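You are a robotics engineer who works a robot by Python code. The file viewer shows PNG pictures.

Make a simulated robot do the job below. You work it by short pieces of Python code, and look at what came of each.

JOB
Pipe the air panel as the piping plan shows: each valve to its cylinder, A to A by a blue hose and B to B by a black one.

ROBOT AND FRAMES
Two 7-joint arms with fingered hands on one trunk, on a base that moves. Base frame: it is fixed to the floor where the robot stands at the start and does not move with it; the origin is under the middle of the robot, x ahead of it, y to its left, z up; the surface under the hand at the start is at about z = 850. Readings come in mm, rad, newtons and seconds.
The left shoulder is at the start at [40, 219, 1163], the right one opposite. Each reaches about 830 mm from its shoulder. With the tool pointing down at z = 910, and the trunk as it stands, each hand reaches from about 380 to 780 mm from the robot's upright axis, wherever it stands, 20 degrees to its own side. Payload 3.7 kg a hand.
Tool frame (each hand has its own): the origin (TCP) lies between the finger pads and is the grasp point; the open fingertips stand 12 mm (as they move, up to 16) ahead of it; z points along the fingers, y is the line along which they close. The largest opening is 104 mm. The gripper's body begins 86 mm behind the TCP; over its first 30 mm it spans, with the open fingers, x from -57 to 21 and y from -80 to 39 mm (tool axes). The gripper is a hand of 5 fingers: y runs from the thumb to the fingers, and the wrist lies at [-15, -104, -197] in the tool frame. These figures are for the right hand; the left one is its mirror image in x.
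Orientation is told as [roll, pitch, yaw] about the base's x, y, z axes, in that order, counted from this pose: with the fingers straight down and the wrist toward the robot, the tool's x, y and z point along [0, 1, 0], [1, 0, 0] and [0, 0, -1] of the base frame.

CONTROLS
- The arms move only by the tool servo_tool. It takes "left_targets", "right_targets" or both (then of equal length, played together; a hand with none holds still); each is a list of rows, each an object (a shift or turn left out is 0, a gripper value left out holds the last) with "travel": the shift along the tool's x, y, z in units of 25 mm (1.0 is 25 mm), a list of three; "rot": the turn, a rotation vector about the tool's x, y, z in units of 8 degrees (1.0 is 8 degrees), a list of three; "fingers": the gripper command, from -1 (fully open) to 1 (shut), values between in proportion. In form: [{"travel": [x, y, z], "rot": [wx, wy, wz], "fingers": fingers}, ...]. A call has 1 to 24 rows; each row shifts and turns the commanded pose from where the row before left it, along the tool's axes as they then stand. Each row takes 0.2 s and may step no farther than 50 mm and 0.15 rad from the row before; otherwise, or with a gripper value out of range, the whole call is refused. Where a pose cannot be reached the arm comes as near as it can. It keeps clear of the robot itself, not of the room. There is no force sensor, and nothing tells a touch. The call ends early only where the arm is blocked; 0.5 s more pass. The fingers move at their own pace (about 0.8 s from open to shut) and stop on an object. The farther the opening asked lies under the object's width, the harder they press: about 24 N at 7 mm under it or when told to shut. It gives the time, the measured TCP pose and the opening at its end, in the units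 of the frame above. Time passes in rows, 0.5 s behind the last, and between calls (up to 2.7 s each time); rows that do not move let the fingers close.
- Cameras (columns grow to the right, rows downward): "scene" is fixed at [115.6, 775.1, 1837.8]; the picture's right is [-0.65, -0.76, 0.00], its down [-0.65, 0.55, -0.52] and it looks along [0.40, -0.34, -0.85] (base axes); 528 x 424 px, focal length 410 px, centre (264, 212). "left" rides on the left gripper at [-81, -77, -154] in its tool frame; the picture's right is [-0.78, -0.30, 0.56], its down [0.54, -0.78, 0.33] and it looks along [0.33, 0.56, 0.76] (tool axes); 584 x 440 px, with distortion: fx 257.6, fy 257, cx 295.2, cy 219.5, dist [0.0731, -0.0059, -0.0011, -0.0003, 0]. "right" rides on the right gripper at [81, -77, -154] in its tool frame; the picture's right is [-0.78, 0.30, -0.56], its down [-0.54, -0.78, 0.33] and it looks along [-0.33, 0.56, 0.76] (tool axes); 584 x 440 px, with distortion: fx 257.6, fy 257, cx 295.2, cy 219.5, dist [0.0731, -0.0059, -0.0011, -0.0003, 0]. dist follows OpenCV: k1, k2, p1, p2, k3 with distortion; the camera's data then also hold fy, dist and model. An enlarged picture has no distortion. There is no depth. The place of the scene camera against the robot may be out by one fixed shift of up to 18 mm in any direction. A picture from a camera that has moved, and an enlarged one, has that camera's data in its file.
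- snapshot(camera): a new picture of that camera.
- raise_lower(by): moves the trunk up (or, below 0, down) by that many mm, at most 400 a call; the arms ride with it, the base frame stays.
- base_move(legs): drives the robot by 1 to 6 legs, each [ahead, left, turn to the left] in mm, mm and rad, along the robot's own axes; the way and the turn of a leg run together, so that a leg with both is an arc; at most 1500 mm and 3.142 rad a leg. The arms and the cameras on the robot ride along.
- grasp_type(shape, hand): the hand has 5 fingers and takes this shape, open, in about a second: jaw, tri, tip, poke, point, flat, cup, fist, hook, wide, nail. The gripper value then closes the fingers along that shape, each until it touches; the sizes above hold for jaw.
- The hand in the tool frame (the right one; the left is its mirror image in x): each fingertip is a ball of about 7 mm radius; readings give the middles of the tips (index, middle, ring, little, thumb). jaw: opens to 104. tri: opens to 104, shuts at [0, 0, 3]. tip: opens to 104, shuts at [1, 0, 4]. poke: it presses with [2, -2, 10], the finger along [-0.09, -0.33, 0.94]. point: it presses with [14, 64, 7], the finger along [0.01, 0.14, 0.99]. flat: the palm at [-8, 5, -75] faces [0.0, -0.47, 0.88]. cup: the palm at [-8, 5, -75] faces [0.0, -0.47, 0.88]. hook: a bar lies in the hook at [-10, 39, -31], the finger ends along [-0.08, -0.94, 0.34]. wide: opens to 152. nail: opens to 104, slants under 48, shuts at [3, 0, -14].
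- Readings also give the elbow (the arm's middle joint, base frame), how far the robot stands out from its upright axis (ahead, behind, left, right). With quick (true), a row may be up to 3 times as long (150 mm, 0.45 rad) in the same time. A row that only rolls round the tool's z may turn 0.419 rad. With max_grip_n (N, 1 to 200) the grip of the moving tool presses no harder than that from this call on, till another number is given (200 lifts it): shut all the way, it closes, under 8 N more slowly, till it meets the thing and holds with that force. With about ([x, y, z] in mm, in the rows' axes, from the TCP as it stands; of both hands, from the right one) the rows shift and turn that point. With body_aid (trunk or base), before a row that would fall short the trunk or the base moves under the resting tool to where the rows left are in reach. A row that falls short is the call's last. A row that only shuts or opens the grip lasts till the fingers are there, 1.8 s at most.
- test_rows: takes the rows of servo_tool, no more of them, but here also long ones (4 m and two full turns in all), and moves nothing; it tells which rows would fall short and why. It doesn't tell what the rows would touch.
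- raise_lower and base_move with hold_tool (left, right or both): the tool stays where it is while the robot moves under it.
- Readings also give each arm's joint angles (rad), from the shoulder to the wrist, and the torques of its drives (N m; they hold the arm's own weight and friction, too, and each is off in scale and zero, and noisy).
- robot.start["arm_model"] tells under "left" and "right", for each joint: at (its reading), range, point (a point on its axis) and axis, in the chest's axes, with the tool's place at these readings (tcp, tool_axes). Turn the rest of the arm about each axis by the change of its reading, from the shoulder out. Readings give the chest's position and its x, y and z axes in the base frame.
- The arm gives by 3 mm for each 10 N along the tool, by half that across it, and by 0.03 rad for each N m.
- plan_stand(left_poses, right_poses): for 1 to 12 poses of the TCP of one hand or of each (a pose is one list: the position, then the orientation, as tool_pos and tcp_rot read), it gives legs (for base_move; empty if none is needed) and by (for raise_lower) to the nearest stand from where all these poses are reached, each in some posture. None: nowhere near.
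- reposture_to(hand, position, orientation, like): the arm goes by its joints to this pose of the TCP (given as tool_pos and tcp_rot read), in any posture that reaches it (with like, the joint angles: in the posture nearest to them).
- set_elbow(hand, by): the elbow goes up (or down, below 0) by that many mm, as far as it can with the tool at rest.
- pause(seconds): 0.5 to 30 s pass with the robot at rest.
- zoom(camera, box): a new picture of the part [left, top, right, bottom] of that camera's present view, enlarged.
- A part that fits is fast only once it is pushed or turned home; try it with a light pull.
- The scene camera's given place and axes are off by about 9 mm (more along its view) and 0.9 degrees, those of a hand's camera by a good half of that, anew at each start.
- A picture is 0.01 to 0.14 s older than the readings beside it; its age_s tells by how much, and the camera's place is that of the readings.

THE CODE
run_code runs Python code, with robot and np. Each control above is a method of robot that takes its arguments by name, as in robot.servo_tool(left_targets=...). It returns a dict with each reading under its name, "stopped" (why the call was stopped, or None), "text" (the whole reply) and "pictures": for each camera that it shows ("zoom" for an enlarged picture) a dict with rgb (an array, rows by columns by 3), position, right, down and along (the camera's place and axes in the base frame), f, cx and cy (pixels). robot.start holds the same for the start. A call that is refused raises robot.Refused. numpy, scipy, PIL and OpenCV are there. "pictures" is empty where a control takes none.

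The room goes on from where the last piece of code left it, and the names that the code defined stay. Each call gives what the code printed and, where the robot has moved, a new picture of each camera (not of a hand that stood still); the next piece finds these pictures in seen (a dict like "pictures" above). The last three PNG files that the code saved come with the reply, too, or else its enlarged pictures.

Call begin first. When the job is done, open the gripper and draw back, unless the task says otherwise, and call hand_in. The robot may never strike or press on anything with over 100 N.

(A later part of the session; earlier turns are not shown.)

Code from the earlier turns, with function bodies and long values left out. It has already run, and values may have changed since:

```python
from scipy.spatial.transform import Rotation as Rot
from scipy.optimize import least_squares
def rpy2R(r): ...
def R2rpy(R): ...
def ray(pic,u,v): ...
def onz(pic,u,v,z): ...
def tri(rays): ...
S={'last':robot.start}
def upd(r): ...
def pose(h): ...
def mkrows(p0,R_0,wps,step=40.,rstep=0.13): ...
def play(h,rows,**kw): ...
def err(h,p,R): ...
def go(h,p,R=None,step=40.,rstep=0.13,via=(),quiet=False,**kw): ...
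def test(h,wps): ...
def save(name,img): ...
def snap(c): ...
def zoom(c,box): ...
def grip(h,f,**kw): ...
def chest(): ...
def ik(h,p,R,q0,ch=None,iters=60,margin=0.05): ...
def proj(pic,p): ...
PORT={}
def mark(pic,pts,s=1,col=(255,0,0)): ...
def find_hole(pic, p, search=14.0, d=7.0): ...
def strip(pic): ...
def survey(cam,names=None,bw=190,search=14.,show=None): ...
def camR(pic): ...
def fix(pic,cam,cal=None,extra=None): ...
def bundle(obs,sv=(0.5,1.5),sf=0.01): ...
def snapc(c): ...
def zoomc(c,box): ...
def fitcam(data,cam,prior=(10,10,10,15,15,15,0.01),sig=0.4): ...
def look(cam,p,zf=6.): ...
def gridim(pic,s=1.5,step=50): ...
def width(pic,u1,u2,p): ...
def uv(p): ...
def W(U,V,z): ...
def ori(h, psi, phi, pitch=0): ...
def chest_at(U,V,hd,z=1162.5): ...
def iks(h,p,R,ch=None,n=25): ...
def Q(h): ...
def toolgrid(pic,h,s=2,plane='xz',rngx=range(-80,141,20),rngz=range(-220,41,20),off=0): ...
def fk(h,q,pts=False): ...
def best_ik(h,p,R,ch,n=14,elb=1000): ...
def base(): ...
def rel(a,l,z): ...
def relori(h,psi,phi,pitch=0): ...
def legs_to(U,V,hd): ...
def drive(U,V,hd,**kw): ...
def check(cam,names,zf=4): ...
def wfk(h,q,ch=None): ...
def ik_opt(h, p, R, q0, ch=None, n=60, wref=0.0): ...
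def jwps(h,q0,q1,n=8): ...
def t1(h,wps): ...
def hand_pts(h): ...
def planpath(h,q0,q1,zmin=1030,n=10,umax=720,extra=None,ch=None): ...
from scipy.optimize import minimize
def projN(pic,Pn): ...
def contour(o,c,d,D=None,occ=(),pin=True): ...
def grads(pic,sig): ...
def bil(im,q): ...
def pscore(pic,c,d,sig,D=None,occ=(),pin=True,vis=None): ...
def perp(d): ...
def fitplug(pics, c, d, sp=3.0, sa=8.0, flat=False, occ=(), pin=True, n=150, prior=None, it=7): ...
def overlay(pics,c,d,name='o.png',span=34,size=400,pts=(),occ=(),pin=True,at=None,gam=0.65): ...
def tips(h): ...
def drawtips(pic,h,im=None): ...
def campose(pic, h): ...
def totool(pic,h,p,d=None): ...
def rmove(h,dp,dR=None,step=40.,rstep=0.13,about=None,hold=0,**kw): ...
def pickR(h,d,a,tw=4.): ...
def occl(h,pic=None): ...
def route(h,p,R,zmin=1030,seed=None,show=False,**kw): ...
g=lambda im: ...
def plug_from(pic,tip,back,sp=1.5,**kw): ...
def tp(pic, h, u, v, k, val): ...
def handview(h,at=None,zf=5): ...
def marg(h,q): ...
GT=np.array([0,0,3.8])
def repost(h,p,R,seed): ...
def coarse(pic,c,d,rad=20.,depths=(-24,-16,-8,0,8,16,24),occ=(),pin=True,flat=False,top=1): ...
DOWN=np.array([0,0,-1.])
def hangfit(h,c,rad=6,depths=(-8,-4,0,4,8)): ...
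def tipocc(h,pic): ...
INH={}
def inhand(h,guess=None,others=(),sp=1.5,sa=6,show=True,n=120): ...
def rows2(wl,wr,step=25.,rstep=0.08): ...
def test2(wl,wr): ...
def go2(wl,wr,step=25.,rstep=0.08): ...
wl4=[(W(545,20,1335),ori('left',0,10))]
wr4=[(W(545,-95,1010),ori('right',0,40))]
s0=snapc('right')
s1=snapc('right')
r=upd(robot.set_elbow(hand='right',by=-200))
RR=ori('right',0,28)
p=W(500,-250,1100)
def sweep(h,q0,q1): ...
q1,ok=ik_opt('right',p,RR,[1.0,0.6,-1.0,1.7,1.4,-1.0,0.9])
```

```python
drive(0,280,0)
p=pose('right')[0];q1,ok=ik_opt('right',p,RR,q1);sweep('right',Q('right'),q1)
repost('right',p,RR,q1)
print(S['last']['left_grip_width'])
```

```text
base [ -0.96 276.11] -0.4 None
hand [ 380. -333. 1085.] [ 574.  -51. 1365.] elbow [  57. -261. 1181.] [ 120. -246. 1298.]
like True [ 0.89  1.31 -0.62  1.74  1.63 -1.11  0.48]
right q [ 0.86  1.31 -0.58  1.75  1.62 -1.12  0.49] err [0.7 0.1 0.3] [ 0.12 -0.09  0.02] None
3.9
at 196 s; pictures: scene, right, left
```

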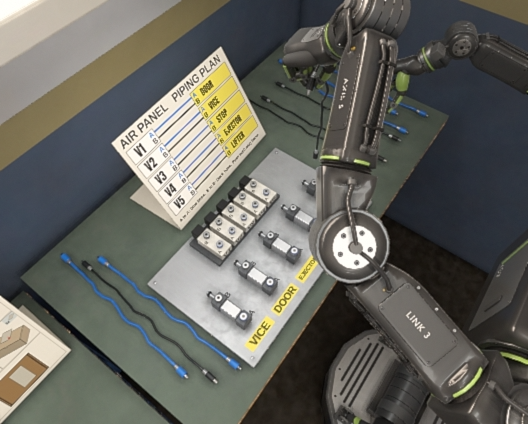

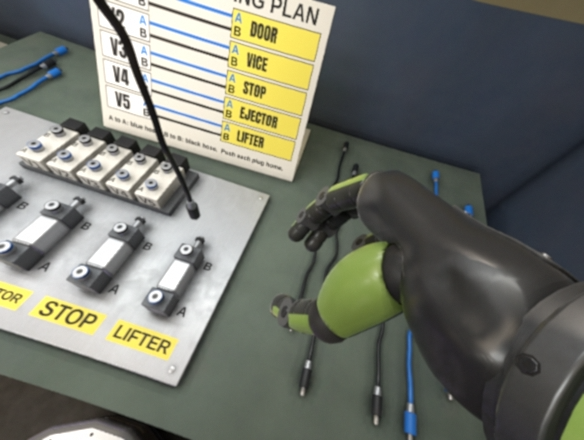

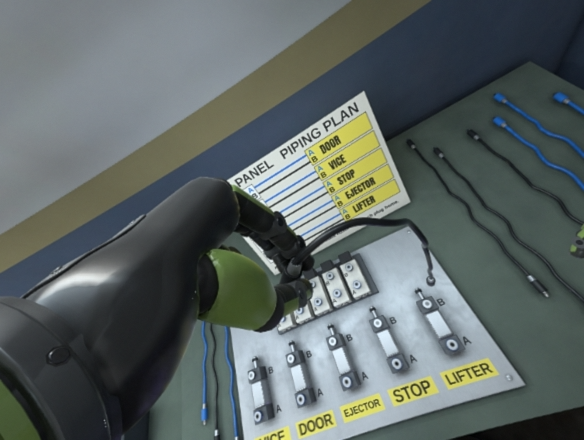

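```python
lp,rp=snapc('left'),snapc('right')
c,e=tri([ray(lp,431,281),ray(rp,193,210)]);print(uv(c),e)
def airgrasp(h,c,psi,a=28,close=True,up=1.5,eoff=0.):
    R=ori(h,psi,a);sg=1 if h=='right' else -1
    e=R@np.array([sg*np.cos(np.radians(a)),0,np.sin(np.radians(a))])
    go(h,c-e*55-R@GT,R,step=30)
    z,c,d,s=hangfit(h,c,12,(-12,-6,0,6,12));print(uv(c),d,s);pc,Rc=campose(z,h)
    if s[0]<0.3 or d[2]>-0.95:
        overlay([z],c,d,size=440,span=30);print('unsure');return None
    rmove(h,c+[0,0,up]-e*18-(pc+Rc@GT),step=15);grip(h,0.35)
    z,c,d,s=hangfit(h,c,5,(-4,0,4));print(uv(c),d,s);pc,Rc=campose(z,h)
    rmove(h,c+[0,0,up]+e*eoff-(pc+Rc@GT),step=10)
    for i in range(3):
        z,c,d,s=hangfit(h,c,3,(-3,0,3));pc,Rc=campose(z,h);off=c+[0,0,up]+e*eoff-(pc+Rc@GT);print('off e,y,z',np.round([off@e,off@Rc[:,1],off[2]],1),s)
        if abs(off@e)<1.3 and abs(off[2])<2 and abs(off@Rc[:,1])<3:break
        rmove(h,off)
    overlay([z],c,d,size=440,span=30)
    if s[0]<0.3 or not close:return None
    INH[h]=totool(z,h,c,d)
    r=grip(h,1.0,max_grip_n=7.5);upd(robot.pause(seconds=1.5));print(S['last'][h+'_fingertips'])
    return inhand(h,sp=2,sa=7)
o=airgrasp('right',c,0)
```

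```text
[570.99  77.09 991.33] [0.868560184343152, 0.8685601843432867]
right at [551.  152.2 995.3] err [-0.19 -0.38 -0.62] [-0.25 -0.   -0.03] w 41.7
[572.08  79.04 987.58] [ 0. -0. -1.] [0.55]
[575.3   78.57 985.59] [-0.02 -0.02 -1.  ] [0.54]
off e,y,z [-0.2  1.9 -2. ] [0.54]
[[10.1, 9.0, 3.8], [-8.9, 9.5, 3.6], [-25.3, -4.6, -65.5], [-36.5, -5.6, -69.5], [0.4, -11.8, 3.0]]
right in hand [-0.47  0.63  4.72] [-0.34 -0.16  0.93] a=20.0 [0.45] w 5.6
at 204 s; pictures: scene, right, left, o.png, ih_right.png
```

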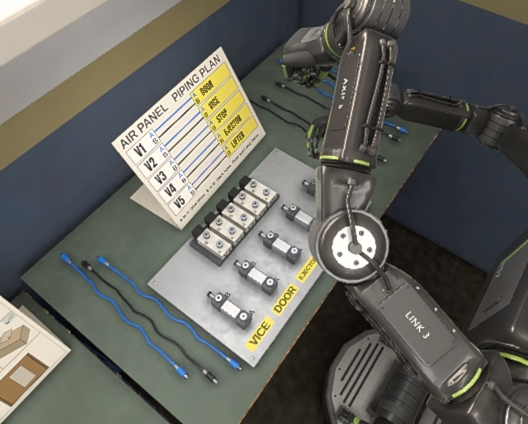

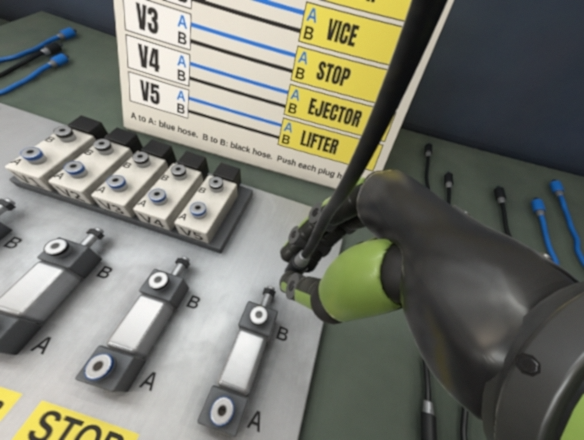

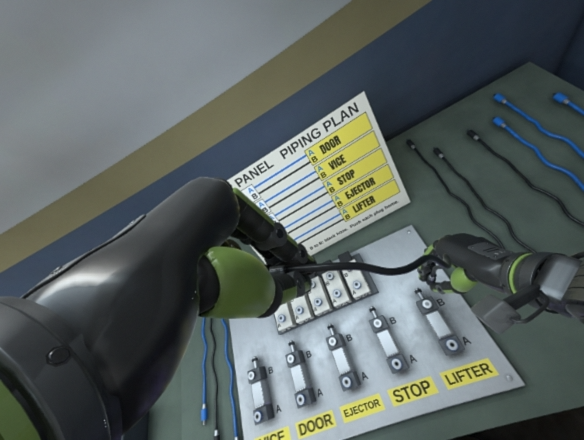

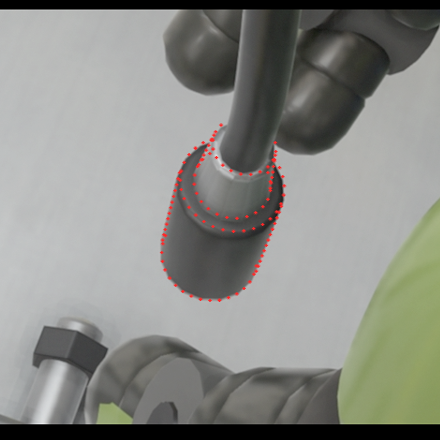

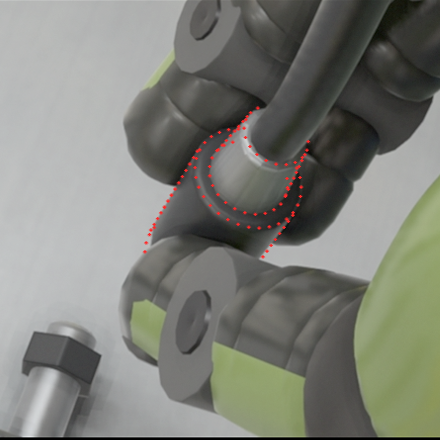

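```python
z=handview('left',GT,6);save('t.png',g(z['rgb']));print(S['last']['left_grip_width'],S['last']['left_fingertips'])
```

```text
0.0 [[-8.7, 3.2, 4.4], [9.6, 4.2, 4.3], [25.1, -6.9, -59.3], [35.9, -7.9, -64.7], [0.8, -6.4, 2.6]]
at 206 s; pictures: t.png
```

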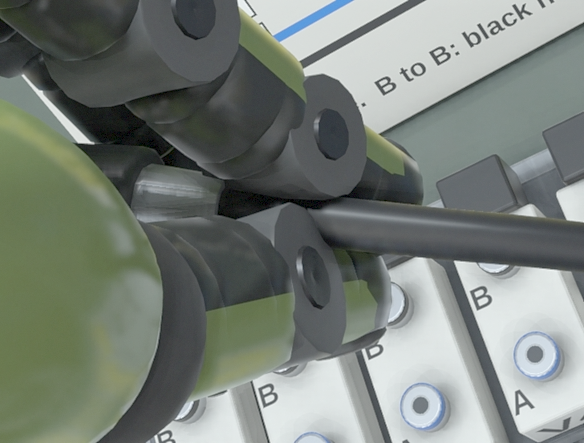

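```python
r=grip('right',1.0,max_grip_n=14);upd(robot.pause(seconds=1));print(S['last']['right_fingertips'])
z,c,d=inhand('right',others=['scene'] if False else [])
def uprightR(h,psi):
    # tool orientation that makes the held plug point straight down, closing axis at yaw psi
    ct,dt=INH[h];R=ori(h,psi,22);v=R@dt;ax=np.cross(v,DOWN);n=np.linalg.norm(ax)
    return Rot.from_rotvec(ax/n*np.arctan2(n,v@DOWN)).as_matrix()@R
def plugpose(h,p_tip,psi):
    R=uprightR(h,psi);ct,dt=INH[h];return np.array(p_tip)-R@(ct+20.5*dt),R
tg=plugpose('right',PORT['V1B']+[0,0,60],10)
wl=[(W(540,350,1290),ori('left',0,10)),(W(560,500,1250),ori('left',10,10))]
wr=[(W(600,250,1020),tg[1]),tg]
print(test2(wl,wr));print(np.degrees(R2rpy(tg[1])))
```

```text
[[8.7, 7.4, 4.4], [-8.8, 8.9, 3.8], [-25.3, -4.6, -65.5], [-36.5, -5.6, -69.5], [0.4, -11.8, 3.0]]
right in hand [-0.34  0.53  4.41] [-0.3  -0.11  0.95] a=17.8 [0.45] w 5.4
every row is in reach
[17.77 -6.53 23.61]
at 213 s; pictures: scene, ih_right.png
```

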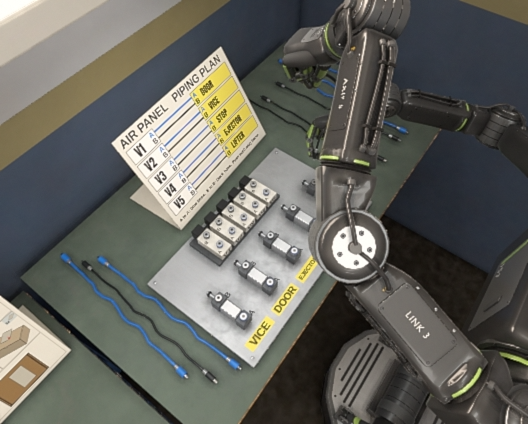

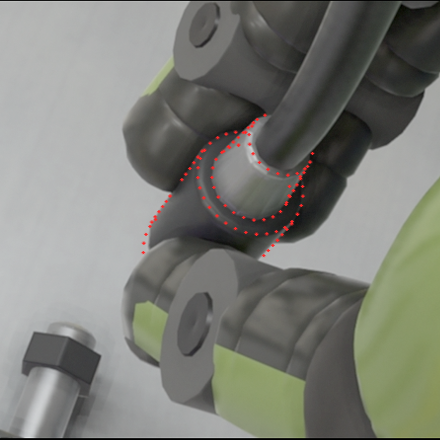

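```python
wl=[(W(540,350,1320),ori('left',0,10)),(W(560,520,1270),ori('left',10,10))]
go2(wl,wr,step=18,rstep=0.05)
z,c,d=inhand('right',others=['left','scene'])
```

```text
left [ 560.  522. 1268.] err [ 0.7 -1.4  2.3] [0.2 0.1 0.2] w 0.0 [ 1.79  0.78 -1.09  1.51  1.27 -1.67  0.88]
right [685. 408. 996.] err [-0.1 -1.8 -0.9] [0. 0. 0.] w 3.8 [ 1.36 -0.16 -1.24  0.62  0.93 -0.81  0.73]
right in hand [ 0.97 -0.    0.93] [-0.27 -0.03  0.96] a=15.5 [0.27, 0.4, 0.06] w 3.8
at 219 s; pictures: scene, right, left, ih_right.png
```

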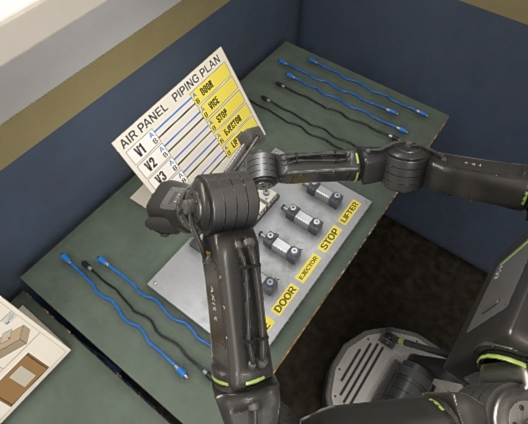

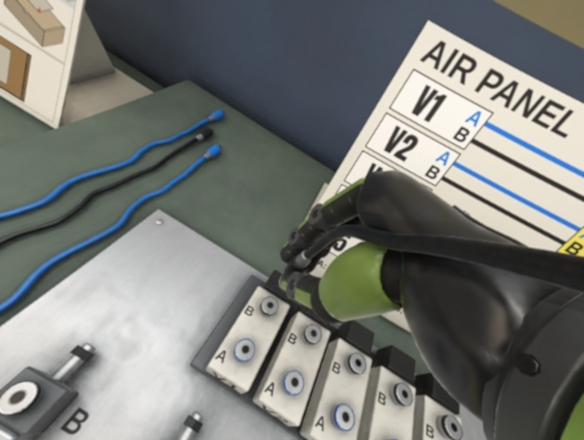

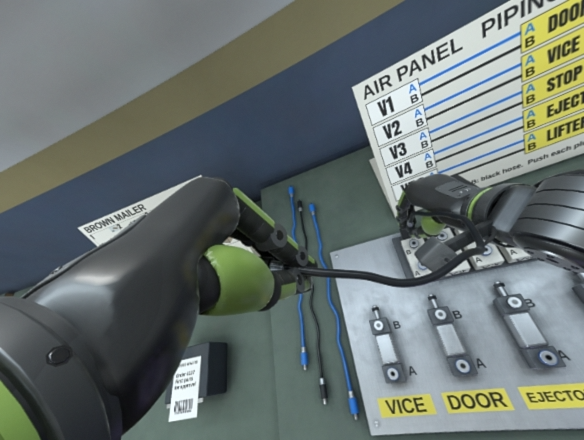

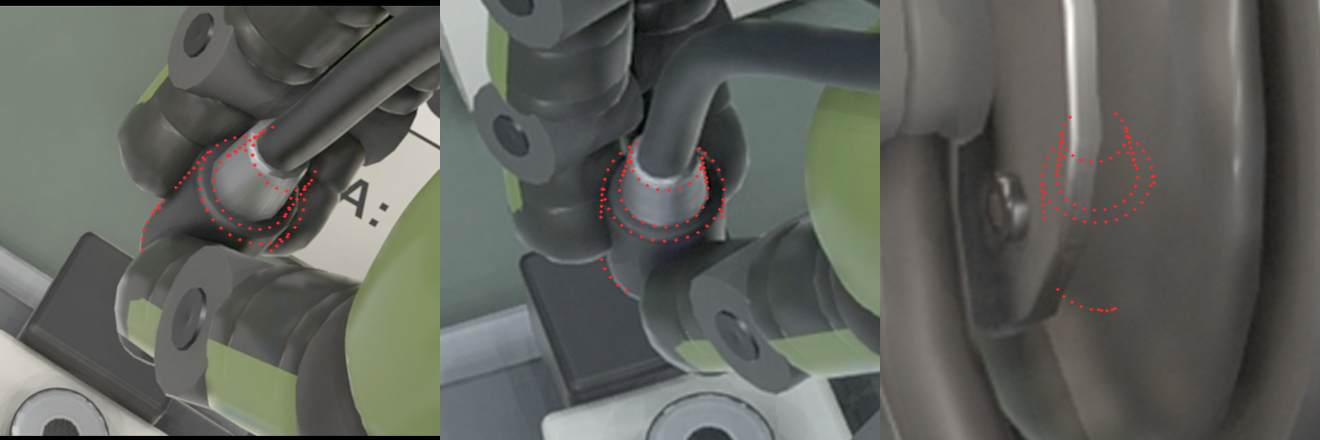

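```python
print(t1('left',[(W(620,660,1235),ori('left',0,15))]))
go('left',W(620,660,1235),ori('left',0,15),step=15)
z,c,d=inhand('right',guess=(np.array([0,0,3.]),np.array([-.2,-.05,.96])),others=['left'],sp=2,sa=8)
```

```text
every row is in reach
left at [ 449.4  784.9 1234.1] err [1.13 0.61 0.9 ] [ 0.08 -0.28 -0.03] w 0.0
right in hand [ 2.78 -1.17 -2.  ] [-0.31 -0.06  0.95] a=17.8 [0.4, 0.36] w 3.8
at 225 s; pictures: scene, left, ih_right.png
```

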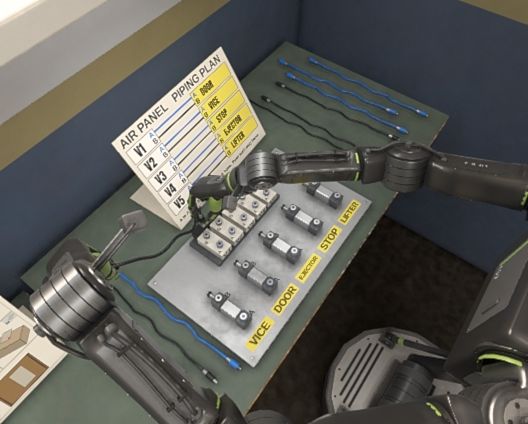

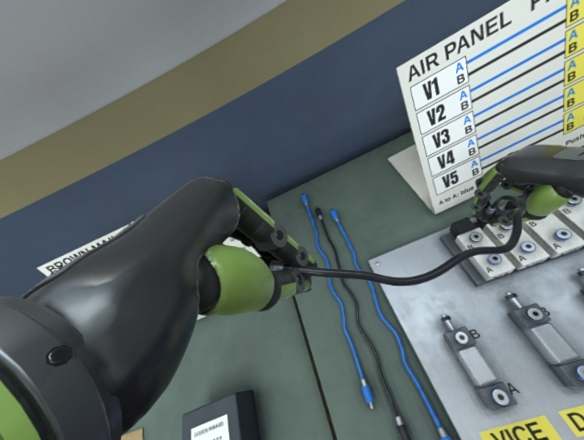

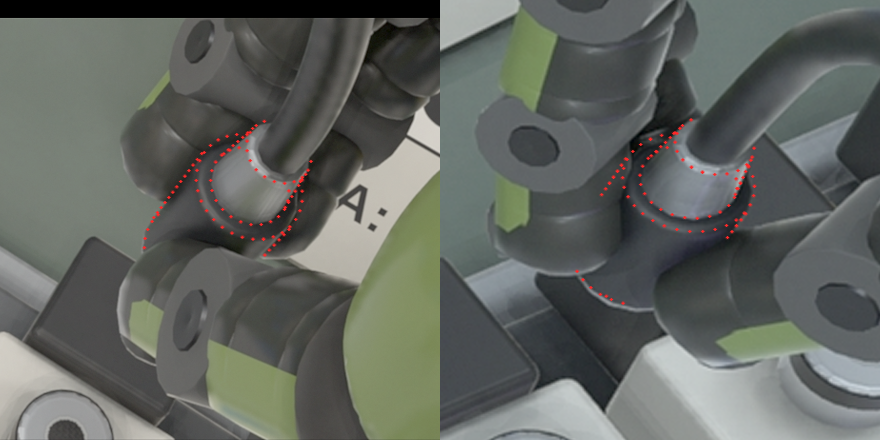

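```python
USED=set();REG={}
def shift(pic,t):
    q=dict(pic);q['position']=pic['position']+t;return q
def register(cam,near,n=4,zf=3.5):
    if cam=='scene':return np.zeros(3)
    look(cam,near,zf) if S.get('fullt_'+cam)!=S['last']['time'] else None
    full=S['full_'+cam];H,W_=full['rgb'].shape[:2];data=[];pics=[]
    for nm in sorted([k for k in PORT if k not in USED],key=lambda k:np.linalg.norm(PORT[k]-near))[:12]:
        p=PORT[nm]
        if (p-full['position'])@full['along']<50:continue
        u=proj(full,p)
        if not(15<u[0]<W_-15 and 15<u[1]<H-15):continue
        z=None
        for q in pics:
            w=proj(q,p)
            if 45<w[0]<W_-45 and 45<w[1]<H-45:z=q;break
        if z is None:
            if len(pics)>=4:continue
            z=look(cam,p,zf);pics.append(z)
        b=find_hole(z,p,7)
        if b is not None and 5.6<b[2]<7.6:data.append((z,p,b[1],nm))
        if len(data)>=n:break
    def res(t):return np.r_[np.ravel([(proj(shift(z,t),p)-u)*((p-z['position'])@z['along'])/z['f']/0.12 for z,p,u,_ in data]),t/np.array([3,3,.8])]
    s=least_squares(res,np.zeros(3),loss='soft_l1')
    print(' reg',cam,s.x,[x[3] for x in data],'res %.2f'%(np.abs(s.fun[:-3]).max()*.12 if data else 9))
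    REG[cam]=s.x;return s.x
def measure(h,near,others=(),sp=1.2,sa=5,n=120,show=True,extra_pts=(),name='m.png'):
    # plug pose in the ports' frame; returns centre, axis and the tool pose in that frame
    ct,dt=INH[h];t=register(h,near);p,R=pose(h)
    z=shift(look(h,p+R@ct,6),t);p,R=campose(z,h);oc=tipocc(h,z);pics=[z]
    for o in others:
        to=register(o,near);pics.append(shift(look(o,p+R@ct-to,6),to))
    c,d,s=fitplug(pics,p+R@ct,R@dt,sp=sp,sa=sa,occ=oc,n=n)
    INH[h]=totool(z,h,c,d)
    print(h,'in hand',*INH[h],s,'w',S['last'][h+'_grip_width'],'| tip-port',uv(c+20.5*d-near),'tilt',np.degrees(uv(d)[:2]).round(1))
    if show:overlay(pics,c,d,size=420,span=28,occ=oc,name=name,pts=[near]+list(extra_pts))
    return c,d,p,R
c,d,p,R=measure('right',PORT['V1B'],['left','scene'],sp=2)
```

```text
reg right [-1.88  0.41 -0.05] ['V1B', 'V1A', 'V2B', 'V2A'] res 0.07
 reg left [-0.62  2.76 -0.45] ['V1B', 'V1A', 'V2A', 'V3A'] res 0.06
right in hand [-0.02  1.26  3.3 ] [-0.3  -0.08  0.95] [0.44, 0.38, 0.41] w 3.8 | tip-port [ 1.96  2.52 61.29] tilt [2.1 0.8]
at 229 s; pictures: m.png
```

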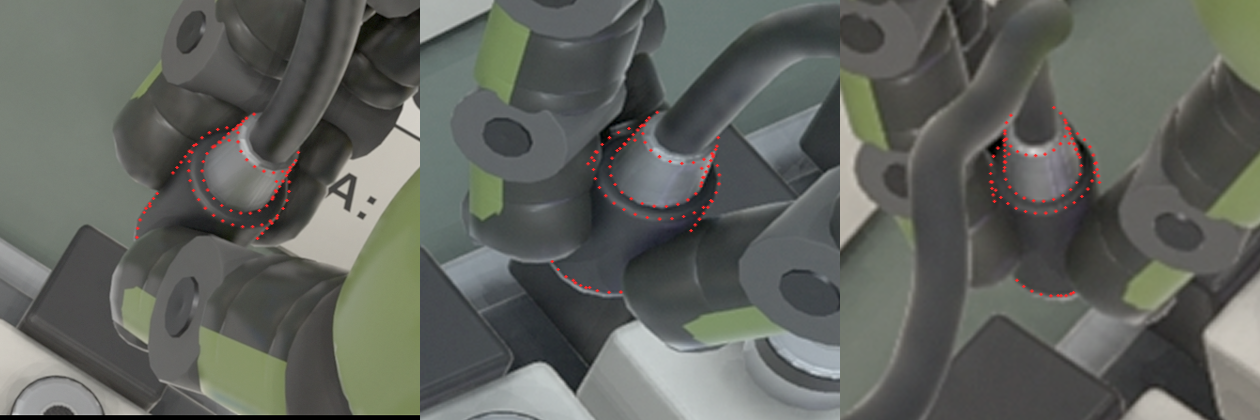

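```python
def align(h,c,d,p,R,tip_target,other=None,step=12):
    ax=np.cross(d,DOWN);n=np.linalg.norm(ax);dR=Rot.from_rotvec(ax/max(n,1e-9)*np.arctan2(n,d@DOWN)).as_matrix()
    tip=c+20.5*d;tt=R.T@(tip-p)
    return rmove(h,np.array(tip_target)-tip,dR,about=tt,step=step,rstep=0.05)
rmove('left',[0,0,-55],step=15)
align('right',c,d,p,R,PORT['V1B']+[0,0,5])
c,d,p,R=measure('right',PORT['V1B'],['left','scene'])
```

```text
reg right [-0.34  0.87 -0.55] ['V1A', 'V2A', 'V3B', 'V3A'] res 0.06
 reg left [0.87 2.31 0.38] ['V2A', 'doorB', 'viceB'] res 0.03
right in hand [-0.24  1.38  3.24] [-0.31 -0.08  0.95] [0.45, 0.43, 0.39] w 3.8 | tip-port [ 1.83 -0.96  4.19] tilt [-0.1 -0.8]
at 234 s; pictures: scene, right, left, m.png
```

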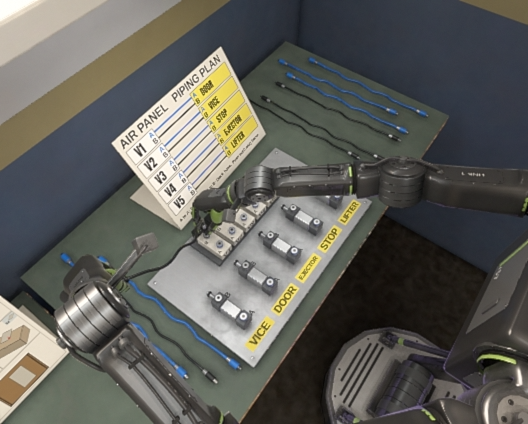

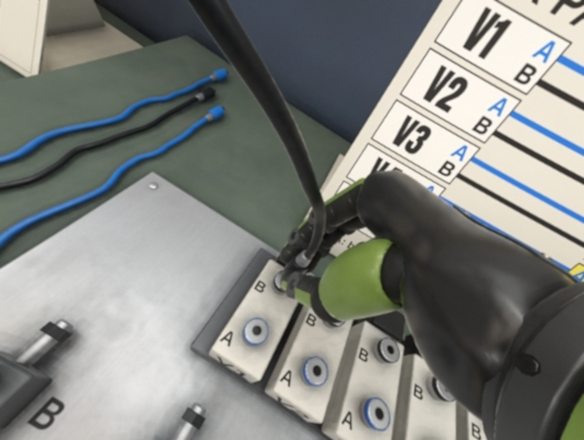

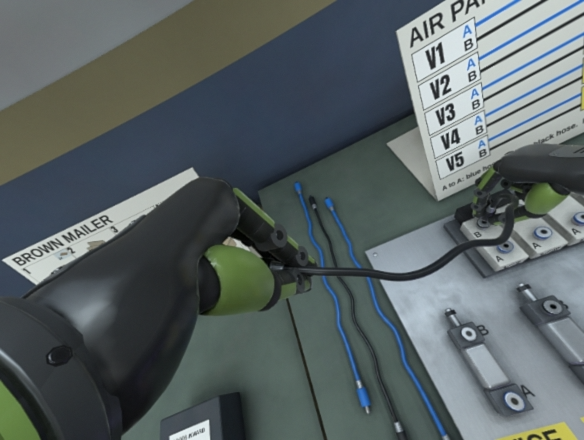

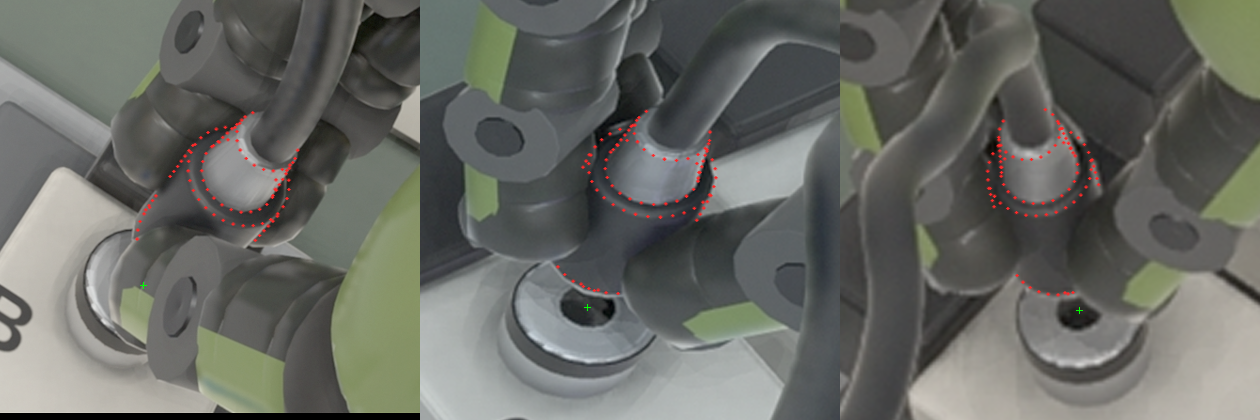

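```python
tip=c+20.5*d;rmove('right',PORT['V1B']+[0,0,2]-tip)
c,d,p,R=measure('right',PORT['V1B'],['left','scene'],sp=0.8,sa=3,n=80,name='m0.png');tip=c+20.5*d
print(S['last']['right_joint torques'])
dl=(PORT['V1B']-tip)*[1,1,0]
if np.linalg.norm(dl)<1.2:
    rmove('right',dl+[0,0,-7],step=2.5)
    print(S['last']['right_joint torques'])
    c,d,p,R=measure('right',PORT['V1B'],['left','scene'],sp=1.2,sa=4,n=100)
```

```text
reg right [-0.48  1.09  0.01] ['V1A', 'V2A', 'V3B', 'V3A'] res 0.07
 reg left [0.89 2.23 0.31] ['V2A', 'doorB', 'viceB'] res 0.03
right in hand [-0.06  1.19  2.99] [-0.31 -0.09  0.95] [0.47, 0.43, 0.39] w 3.8 | tip-port [-1.19 -1.28  3.23] tilt [-0.7 -0.7]
[20.94, -1.32, 2.9, 0.33, -0.12, 0.75, 0.01]
at 236 s; pictures: scene, m0.png
```

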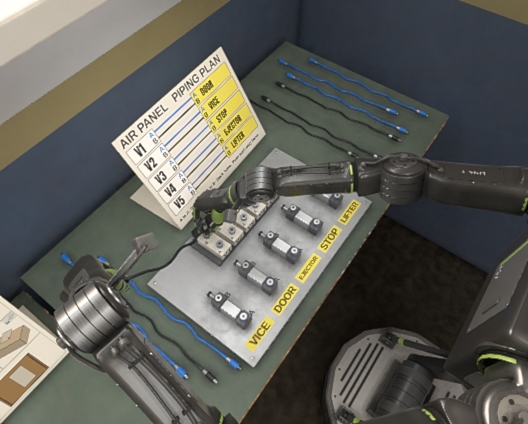

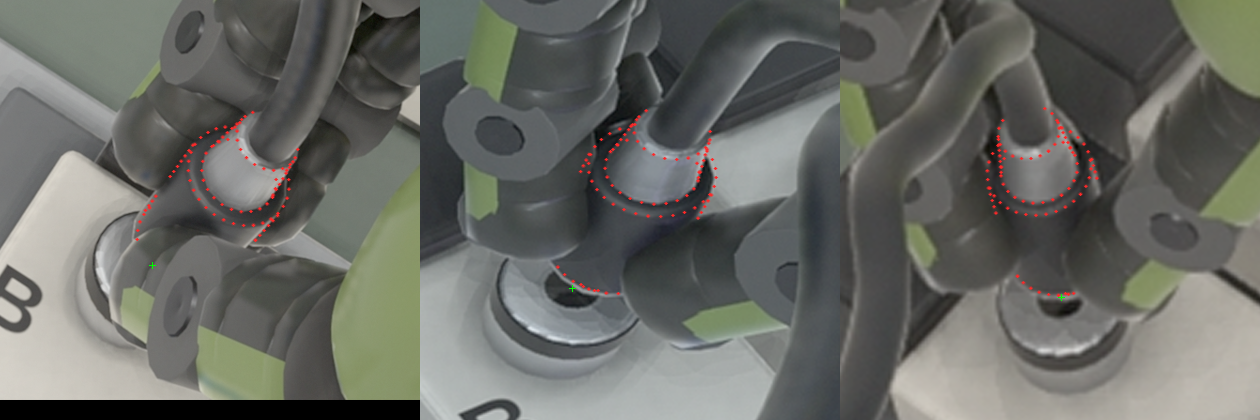

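```python
import io,contextlib
def toolnow(h,near):
    with contextlib.redirect_stdout(io.StringIO()):t=register(h,near)
    p,R=campose(shift(S['full_'+h],t),h);return p,R
def tipnow(h,near):
    p,R=toolnow(h,near);ct,dt=INH[h];return p+R@(ct+20.5*dt)
prev=tipnow('right',PORT['V1B']);print(uv(prev-PORT['V1B']))
for mv in([0,0,0],[0,0,0],[0,0,3],[1,0,0],[0,1,0],[0,0,0],[-1,0,0],[1,0,0],[0,0,-2]):
    rmove('right',W(*mv));t=tipnow('right',PORT['V1B']);print(mv,uv(t-prev),'now',uv(t-PORT['V1B']));prev=t
```

```text
[-1.18 -1.28  3.22]
[0, 0, 0] [-0.34  0.23 -0.37] now [-1.52 -1.06  2.85]
[0, 0, 0] [-0.1  -0.01 -0.1 ] now [-1.62 -1.07  2.75]
[0, 0, 3] [ 0.14 -0.54  2.96] now [-1.49 -1.62  5.71]
[1, 0, 0] [0.79 1.14 0.01] now [-0.7  -0.48  5.73]
[0, 1, 0] [0.36 1.35 0.22] now [-0.34  0.88  5.95]
[0, 0, 0] [ 0.12 -0.08  0.04] now [-0.22  0.8   6.  ]
[-1, 0, 0] [-1.43 -0.54  0.16] now [-1.65  0.26  6.16]
[1, 0, 0] [ 0.88 -0.05 -0.31] now [-0.77  0.22  5.85]
[0, 0, -2] [ 0.15  0.59 -2.  ] now [-0.62  0.81  3.85]
at 240 s; pictures: scene, 564_zoom.png, 565_zoom.png, 566_zoom.png
```

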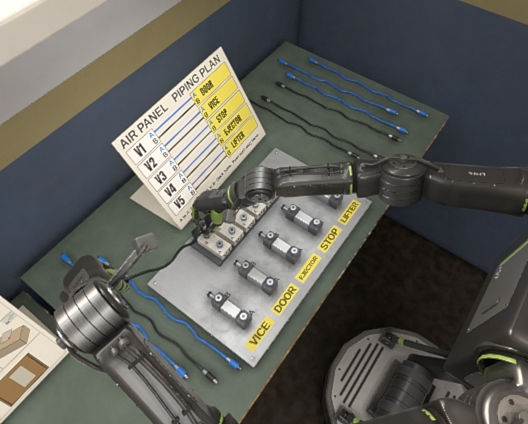

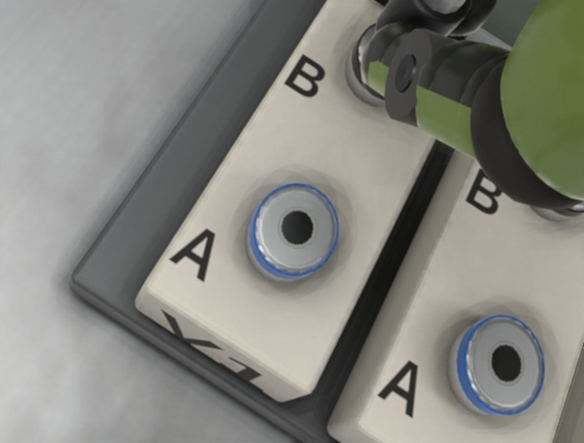

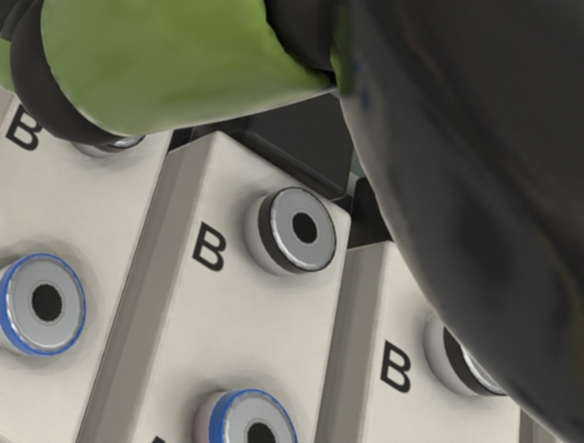

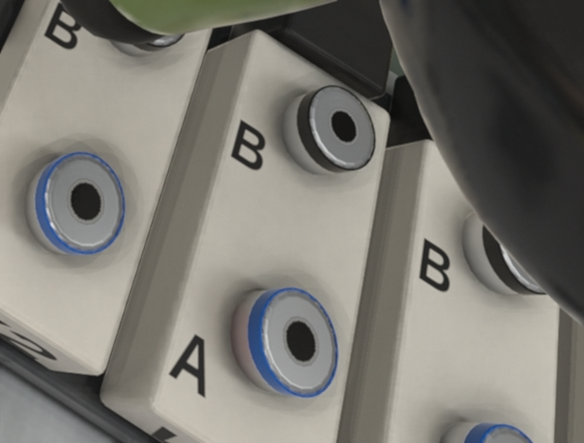

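```python
def centre(h,near,zz=1.5,tol=0.55,n=5):
    for i in range(n):
        t=tipnow(h,near)-near
        if np.hypot(*t[:2])<tol and abs(t[2]-zz)<1.2:break
        rmove(h,(np.array([0,0,zz])-t)*0.85)
    print(' centred',uv(t),i);return t
t=centre('right',PORT['V1B'])
rmove('right',[0,0,-6.5],step=2.2)
print(S['last']['right_joint torques'])
c,d,p,R=measure('right',PORT['V1B'],['left','scene'],sp=1.2,sa=4,n=100)
```

```text
centred [-0.37  0.01  1.71] 1
[18.05, -1.74, 2.13, 0.23, 0.13, 0.42, 0.03]
 reg right [ 0.54 -0.01 -1.32] ['V1A', 'V2A', 'V3B', 'V3A'] res 0.09
 reg left [0.88 2.14 0.17] ['V1A', 'V2A', 'doorB', 'viceB'] res 0.07
right in hand [-0.02  1.56  2.96] [-0.33 -0.09  0.94] [0.46, 0.38, 0.39] w 3.8 | tip-port [ 0.73 -0.58 -2.76] tilt [-0.3 -2.2]
at 244 s; pictures: scene, right, m.png
```

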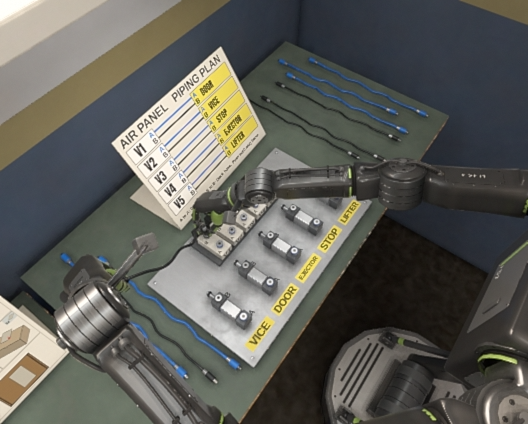

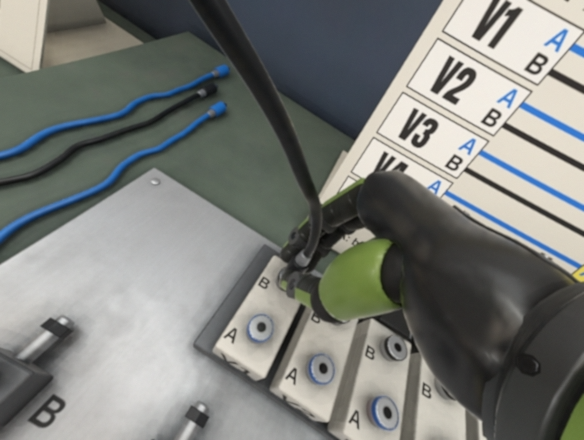

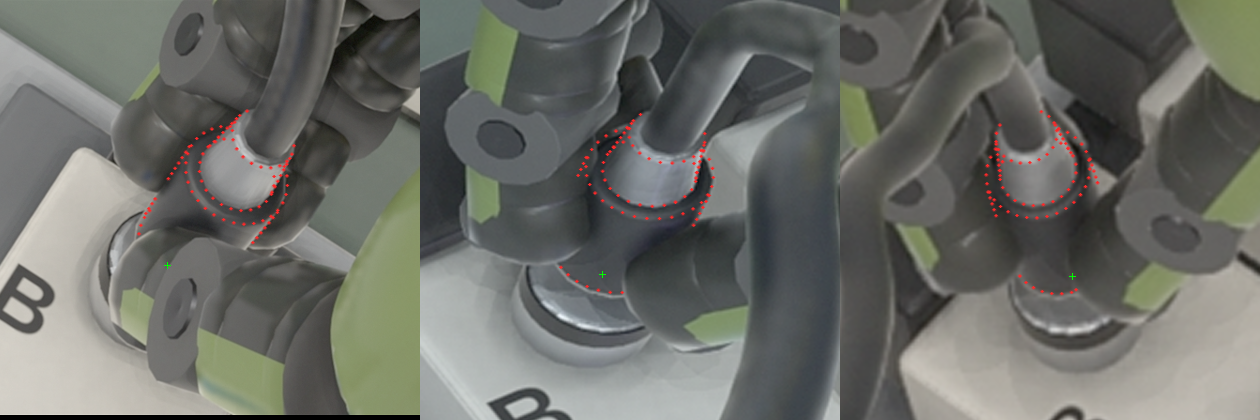

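```python
for i in range(2):
    rmove('right',[0,0,-3],step=1.5);print(S['last']['right_joint torques'])
    c,d,p,R=measure('right',PORT['V1B'],['left','scene'],sp=1.2,sa=4,n=100,name='m%d.png'%i)
```

```text
[16.63, -1.97, 1.78, -0.35, 0.09, 0.26, -0.02]
 reg right [-0.41 -0.45  0.99] ['V1A', 'V2A', 'V3B', 'V3A'] res 0.07
 reg left [0.86 2.16 0.18] ['V1A', 'V2A', 'doorB', 'viceB'] res 0.07
right in hand [0.08 1.73 2.71] [-0.34 -0.1   0.93] [0.45, 0.4, 0.41] w 4.1 | tip-port [ 0.97 -0.63 -3.63] tilt [-0.9 -3.1]
[14.49, -2.12, 0.89, -0.15, 0.02, -0.02, -0.09]
 reg right [ 0.39  0.57 -0.54] ['V1A', 'V2A', 'V3B', 'V3A'] res 0.09
 reg left [0.03 2.03 0.4 ] ['V1A', 'V2A', 'doorB', 'viceB'] res 0.11
right in hand [0.81 1.63 2.39] [-0.37 -0.11  0.92] [0.45, 0.4, 0.4] w 3.7 | tip-port [ 0.89 -0.45 -4.37] tilt [-1.  -4.7]
at 254 s; pictures: scene, m0.png, m1.png
```

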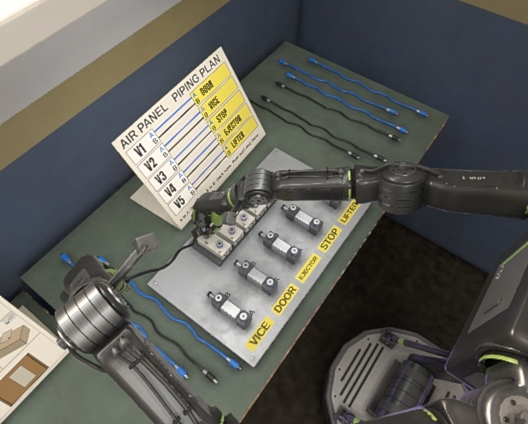

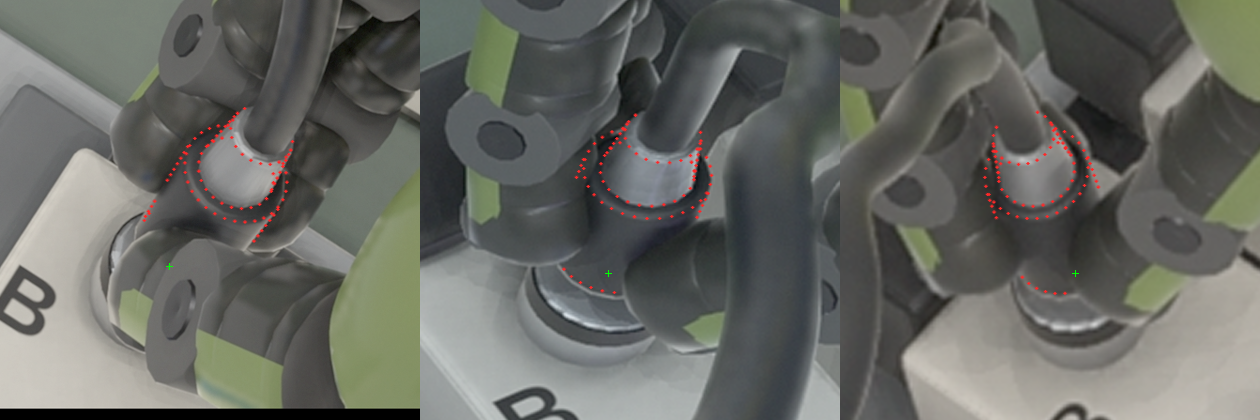

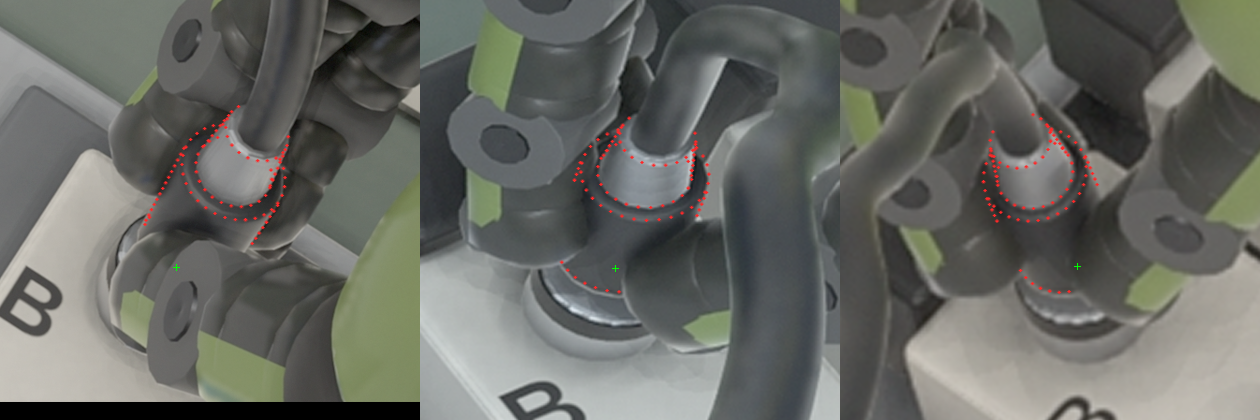

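```python
rmove('right',W(-1.0,-1.5,0));print(S['last']['right_joint torques'],uv(tipnow('right',PORT['V1B'])-PORT['V1B']))
rmove('right',W(0,-0.5,-3),step=1.5);print(S['last']['right_joint torques'])
c,d,p,R=measure('right',PORT['V1B'],['left','scene'],sp=1.5,sa=4,n=100)
```

```text
[14.48, -1.48, 1.11, -0.08, -0.13, -0.4, -0.02] [ 0.59 -1.04 -4.55]
[14.1, -0.54, 1.1, -1.18, -0.25, -0.71, -0.25]
 reg right [ 0.35  0.62 -0.64] ['V1A', 'V2A', 'V3B', 'V3A'] res 0.21
 reg left [0.05 2.04 0.31] ['V1A', 'V2A', 'doorB', 'viceB'] res 0.15
right in hand [0.52 1.4  2.31] [-0.32 -0.06  0.94] [0.42, 0.43, 0.4] w 3.3 | tip-port [ 0.81 -0.62 -5.27] tilt [ 1.3 -1. ]
at 260 s; pictures: scene, m.png
```

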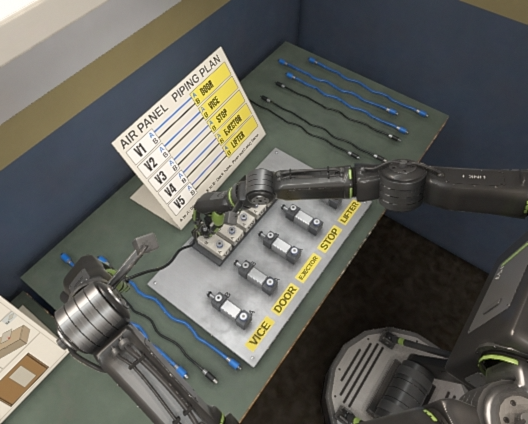

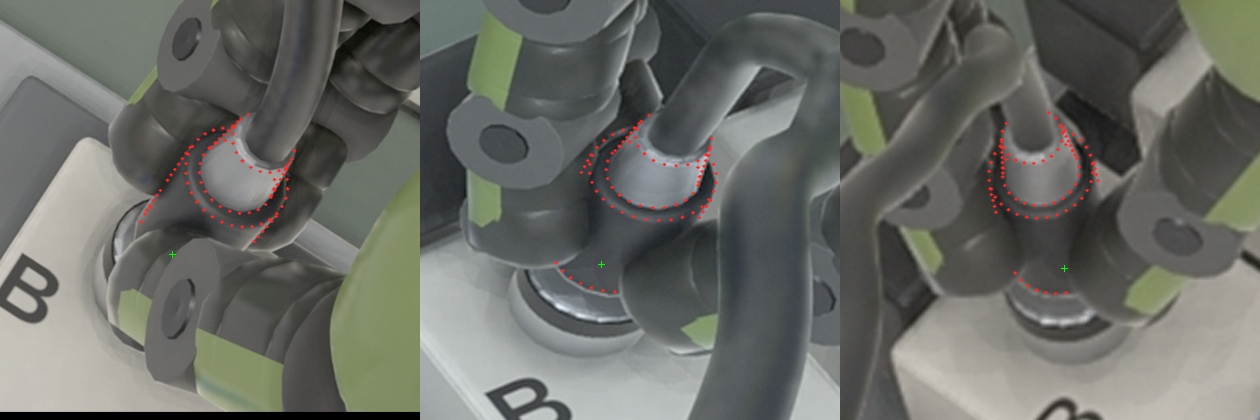

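```python
for i in range(2):
    rmove('right',W(0,-0.4,-3),step=1.5);print(S['last']['right_joint torques'])
    c,d,p,R=measure('right',PORT['V1B'],['left','scene'],sp=1.8,sa=4,n=120,name='m%d.png'%i)
    if (c+20.5*d-PORT['V1B'])[2]<-8.3:break
```

```text
[13.91, -0.34, 0.41, -0.83, -0.38, -0.75, -0.15]
 reg right [-1.19  0.18 -0.01] ['V1A', 'V2A', 'V3B', 'V3A'] res 0.07
 reg left [0.11 1.99 0.3 ] ['V1A', 'V2A', 'doorB', 'viceB'] res 0.16
right in hand [0.76 1.06 1.87] [-0.3  -0.06  0.95] [0.43, 0.33, 0.41] w 3.7 | tip-port [ 0.22 -0.6  -7.95] tilt [1.2 0.2]
[11.1, 0.41, 0.4, -1.53, -0.43, -1.25, -0.14]
 reg right [ 0.19 -0.03  0.34] ['V1A', 'V2A', 'V3B', 'V3A'] res 0.05
 reg left [0.1  1.94 0.28] ['V1A', 'V2B', 'V2A', 'doorB'] res 0.17
right in hand [ 2.52 -0.27 -2.29] [-0.28 -0.07  0.96] [0.41, 0.27, 0.36] w 5.4 | tip-port [-1.85  0.69 -4.16] tilt [1.  1.3]
at 271 s; pictures: scene, right, m0.png, m1.png
```

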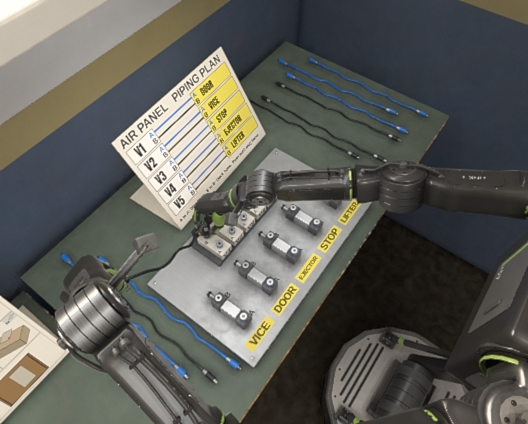

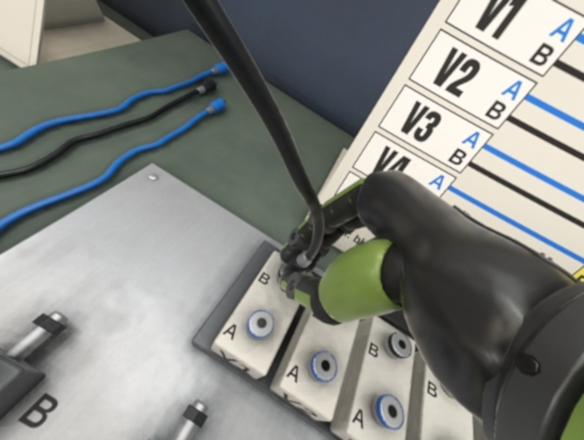

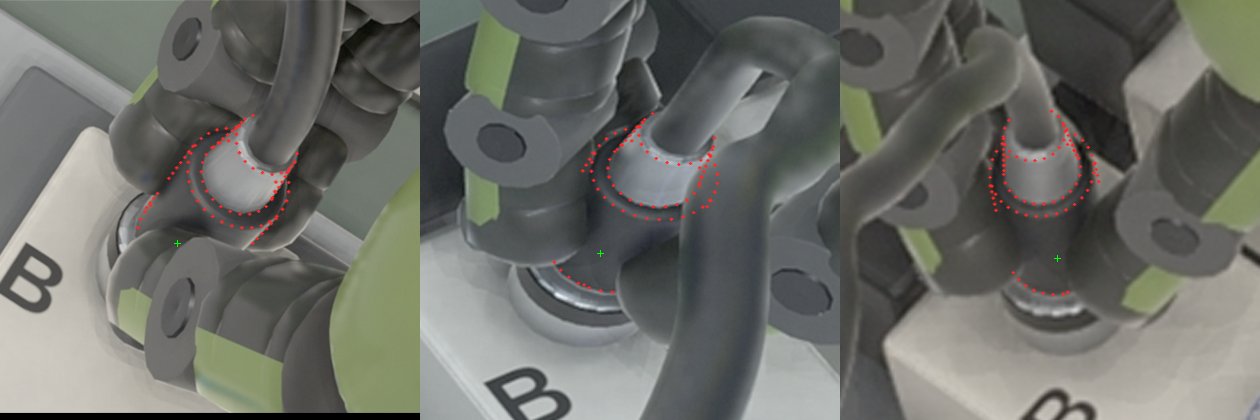

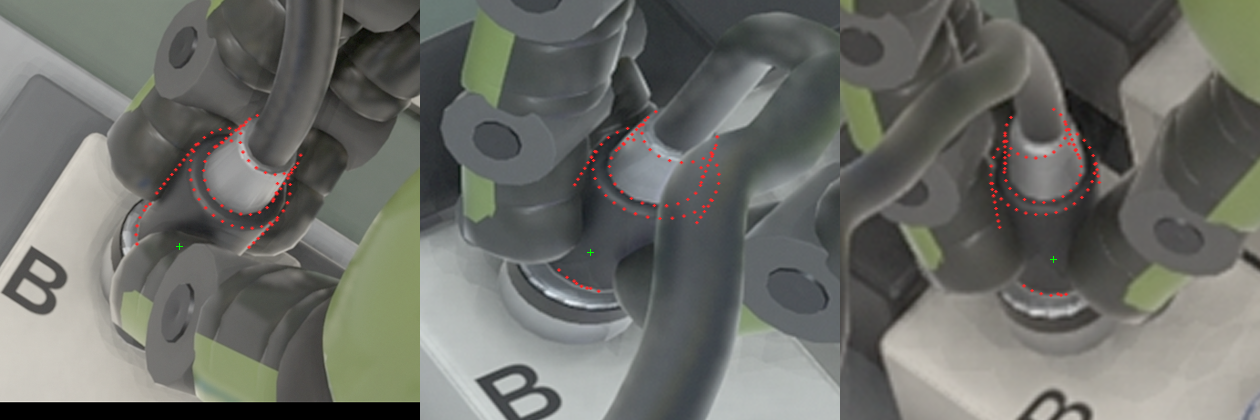

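```python
def depth(name,cams,h=None,show='d.png',rng_=(-12,2),quiet=False):
    near=PORT[name];pics=[];oc=()
    for cam in cams:
        with contextlib.redirect_stdout(io.StringIO()):t=register(cam,near)
        z=shift(look(cam,near+[0,0,14]-t,6),t);pics.append(z)
        if cam==h:oc=tipocc(h,z)
    sc_=[p['f']/((near-p['position'])@p['along']) for p in pics]
    def un(x):
        d=np.array([x[1]*.03,x[2]*.03,-1]);d/=np.linalg.norm(d);return near+[x[3]*.3,x[4]*.3,0]-d*(20.5+x[0]),d
    def f(x,mm=.2):return -np.mean([pscore(p,*un(x),max(1.,mm*s),None,oc,False) for p,s in zip(pics,sc_)])+0.004*(x[3]**2+x[4]**2)+0.001*(x[1]**2+x[2]**2)
    zs=np.arange(rng_[0],rng_[1],.5);s=[f([z_,0,0,0,0],.4) for z_ in zs];x0=np.array([zs[int(np.argmin(s))],0,0,0,0])
    r=minimize(f,x0,method='Nelder-Mead',options=dict(initial_simplex=np.vstack([x0,x0+np.eye(5)*.7]),xatol=.03,fatol=1e-4,maxfev=300))
    c,d=un(r.x)
    if not quiet:print(name,'depth %.1f'%-r.x[0],'tilt',np.degrees(uv(d)[:2]).round(1),'off',(r.x[3:]*.3).round(1),[round(pscore(p,c,d,max(1.,.2*s),None,oc,False),2) for p,s in zip(pics,sc_)])
    if show:overlay(pics,c,d,size=400,span=26,occ=oc,name=show,pin=False)
    return -r.x[0],c,d
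USED.add('V1B')
dp,c,d=depth('V1B',['right','left','scene'],'right',show='d0.png')
p_push=toolnow('right',PORT['V1B'])[0]
rmove('right',[0,0,10],step=2.5);print(S['last']['right_joint torques'],uv(toolnow('right',PORT['V1B'])[0]-p_push))
dp,c,d=depth('V1B',['right','left','scene'],'right',show='d1.png')
rmove('right',[0,0,4],step=2);print(S['last']['right_joint torques'],uv(toolnow('right',PORT['V1B'])[0]-p_push))
dp,c,d=depth('V1B',['right','left','scene'],'right',show='d2.png')
```

```text
V1B depth 7.0 tilt [-0.5  2.6] off [-0.  0.] [0.22, 0.18, 0.32]
[19.07, -0.84, 1.96, -0.25, -0.26, 0.28, 0.11] [ 0.96 -1.81  2.03]
V1B depth 7.1 tilt [-0.4  2.3] off [ 0. -0.] [0.22, 0.23, 0.29]
[23.91, -0.07, 1.93, 0.69, -0.4, 0.92, 0.08] [ 0.45 -2.03  2.33]
V1B depth 6.9 tilt [-0.2  1.1] off [-0. -0.] [0.22, 0.23, 0.27]
at 284 s; pictures: scene, right, d0.png, d1.png, d2.png
```

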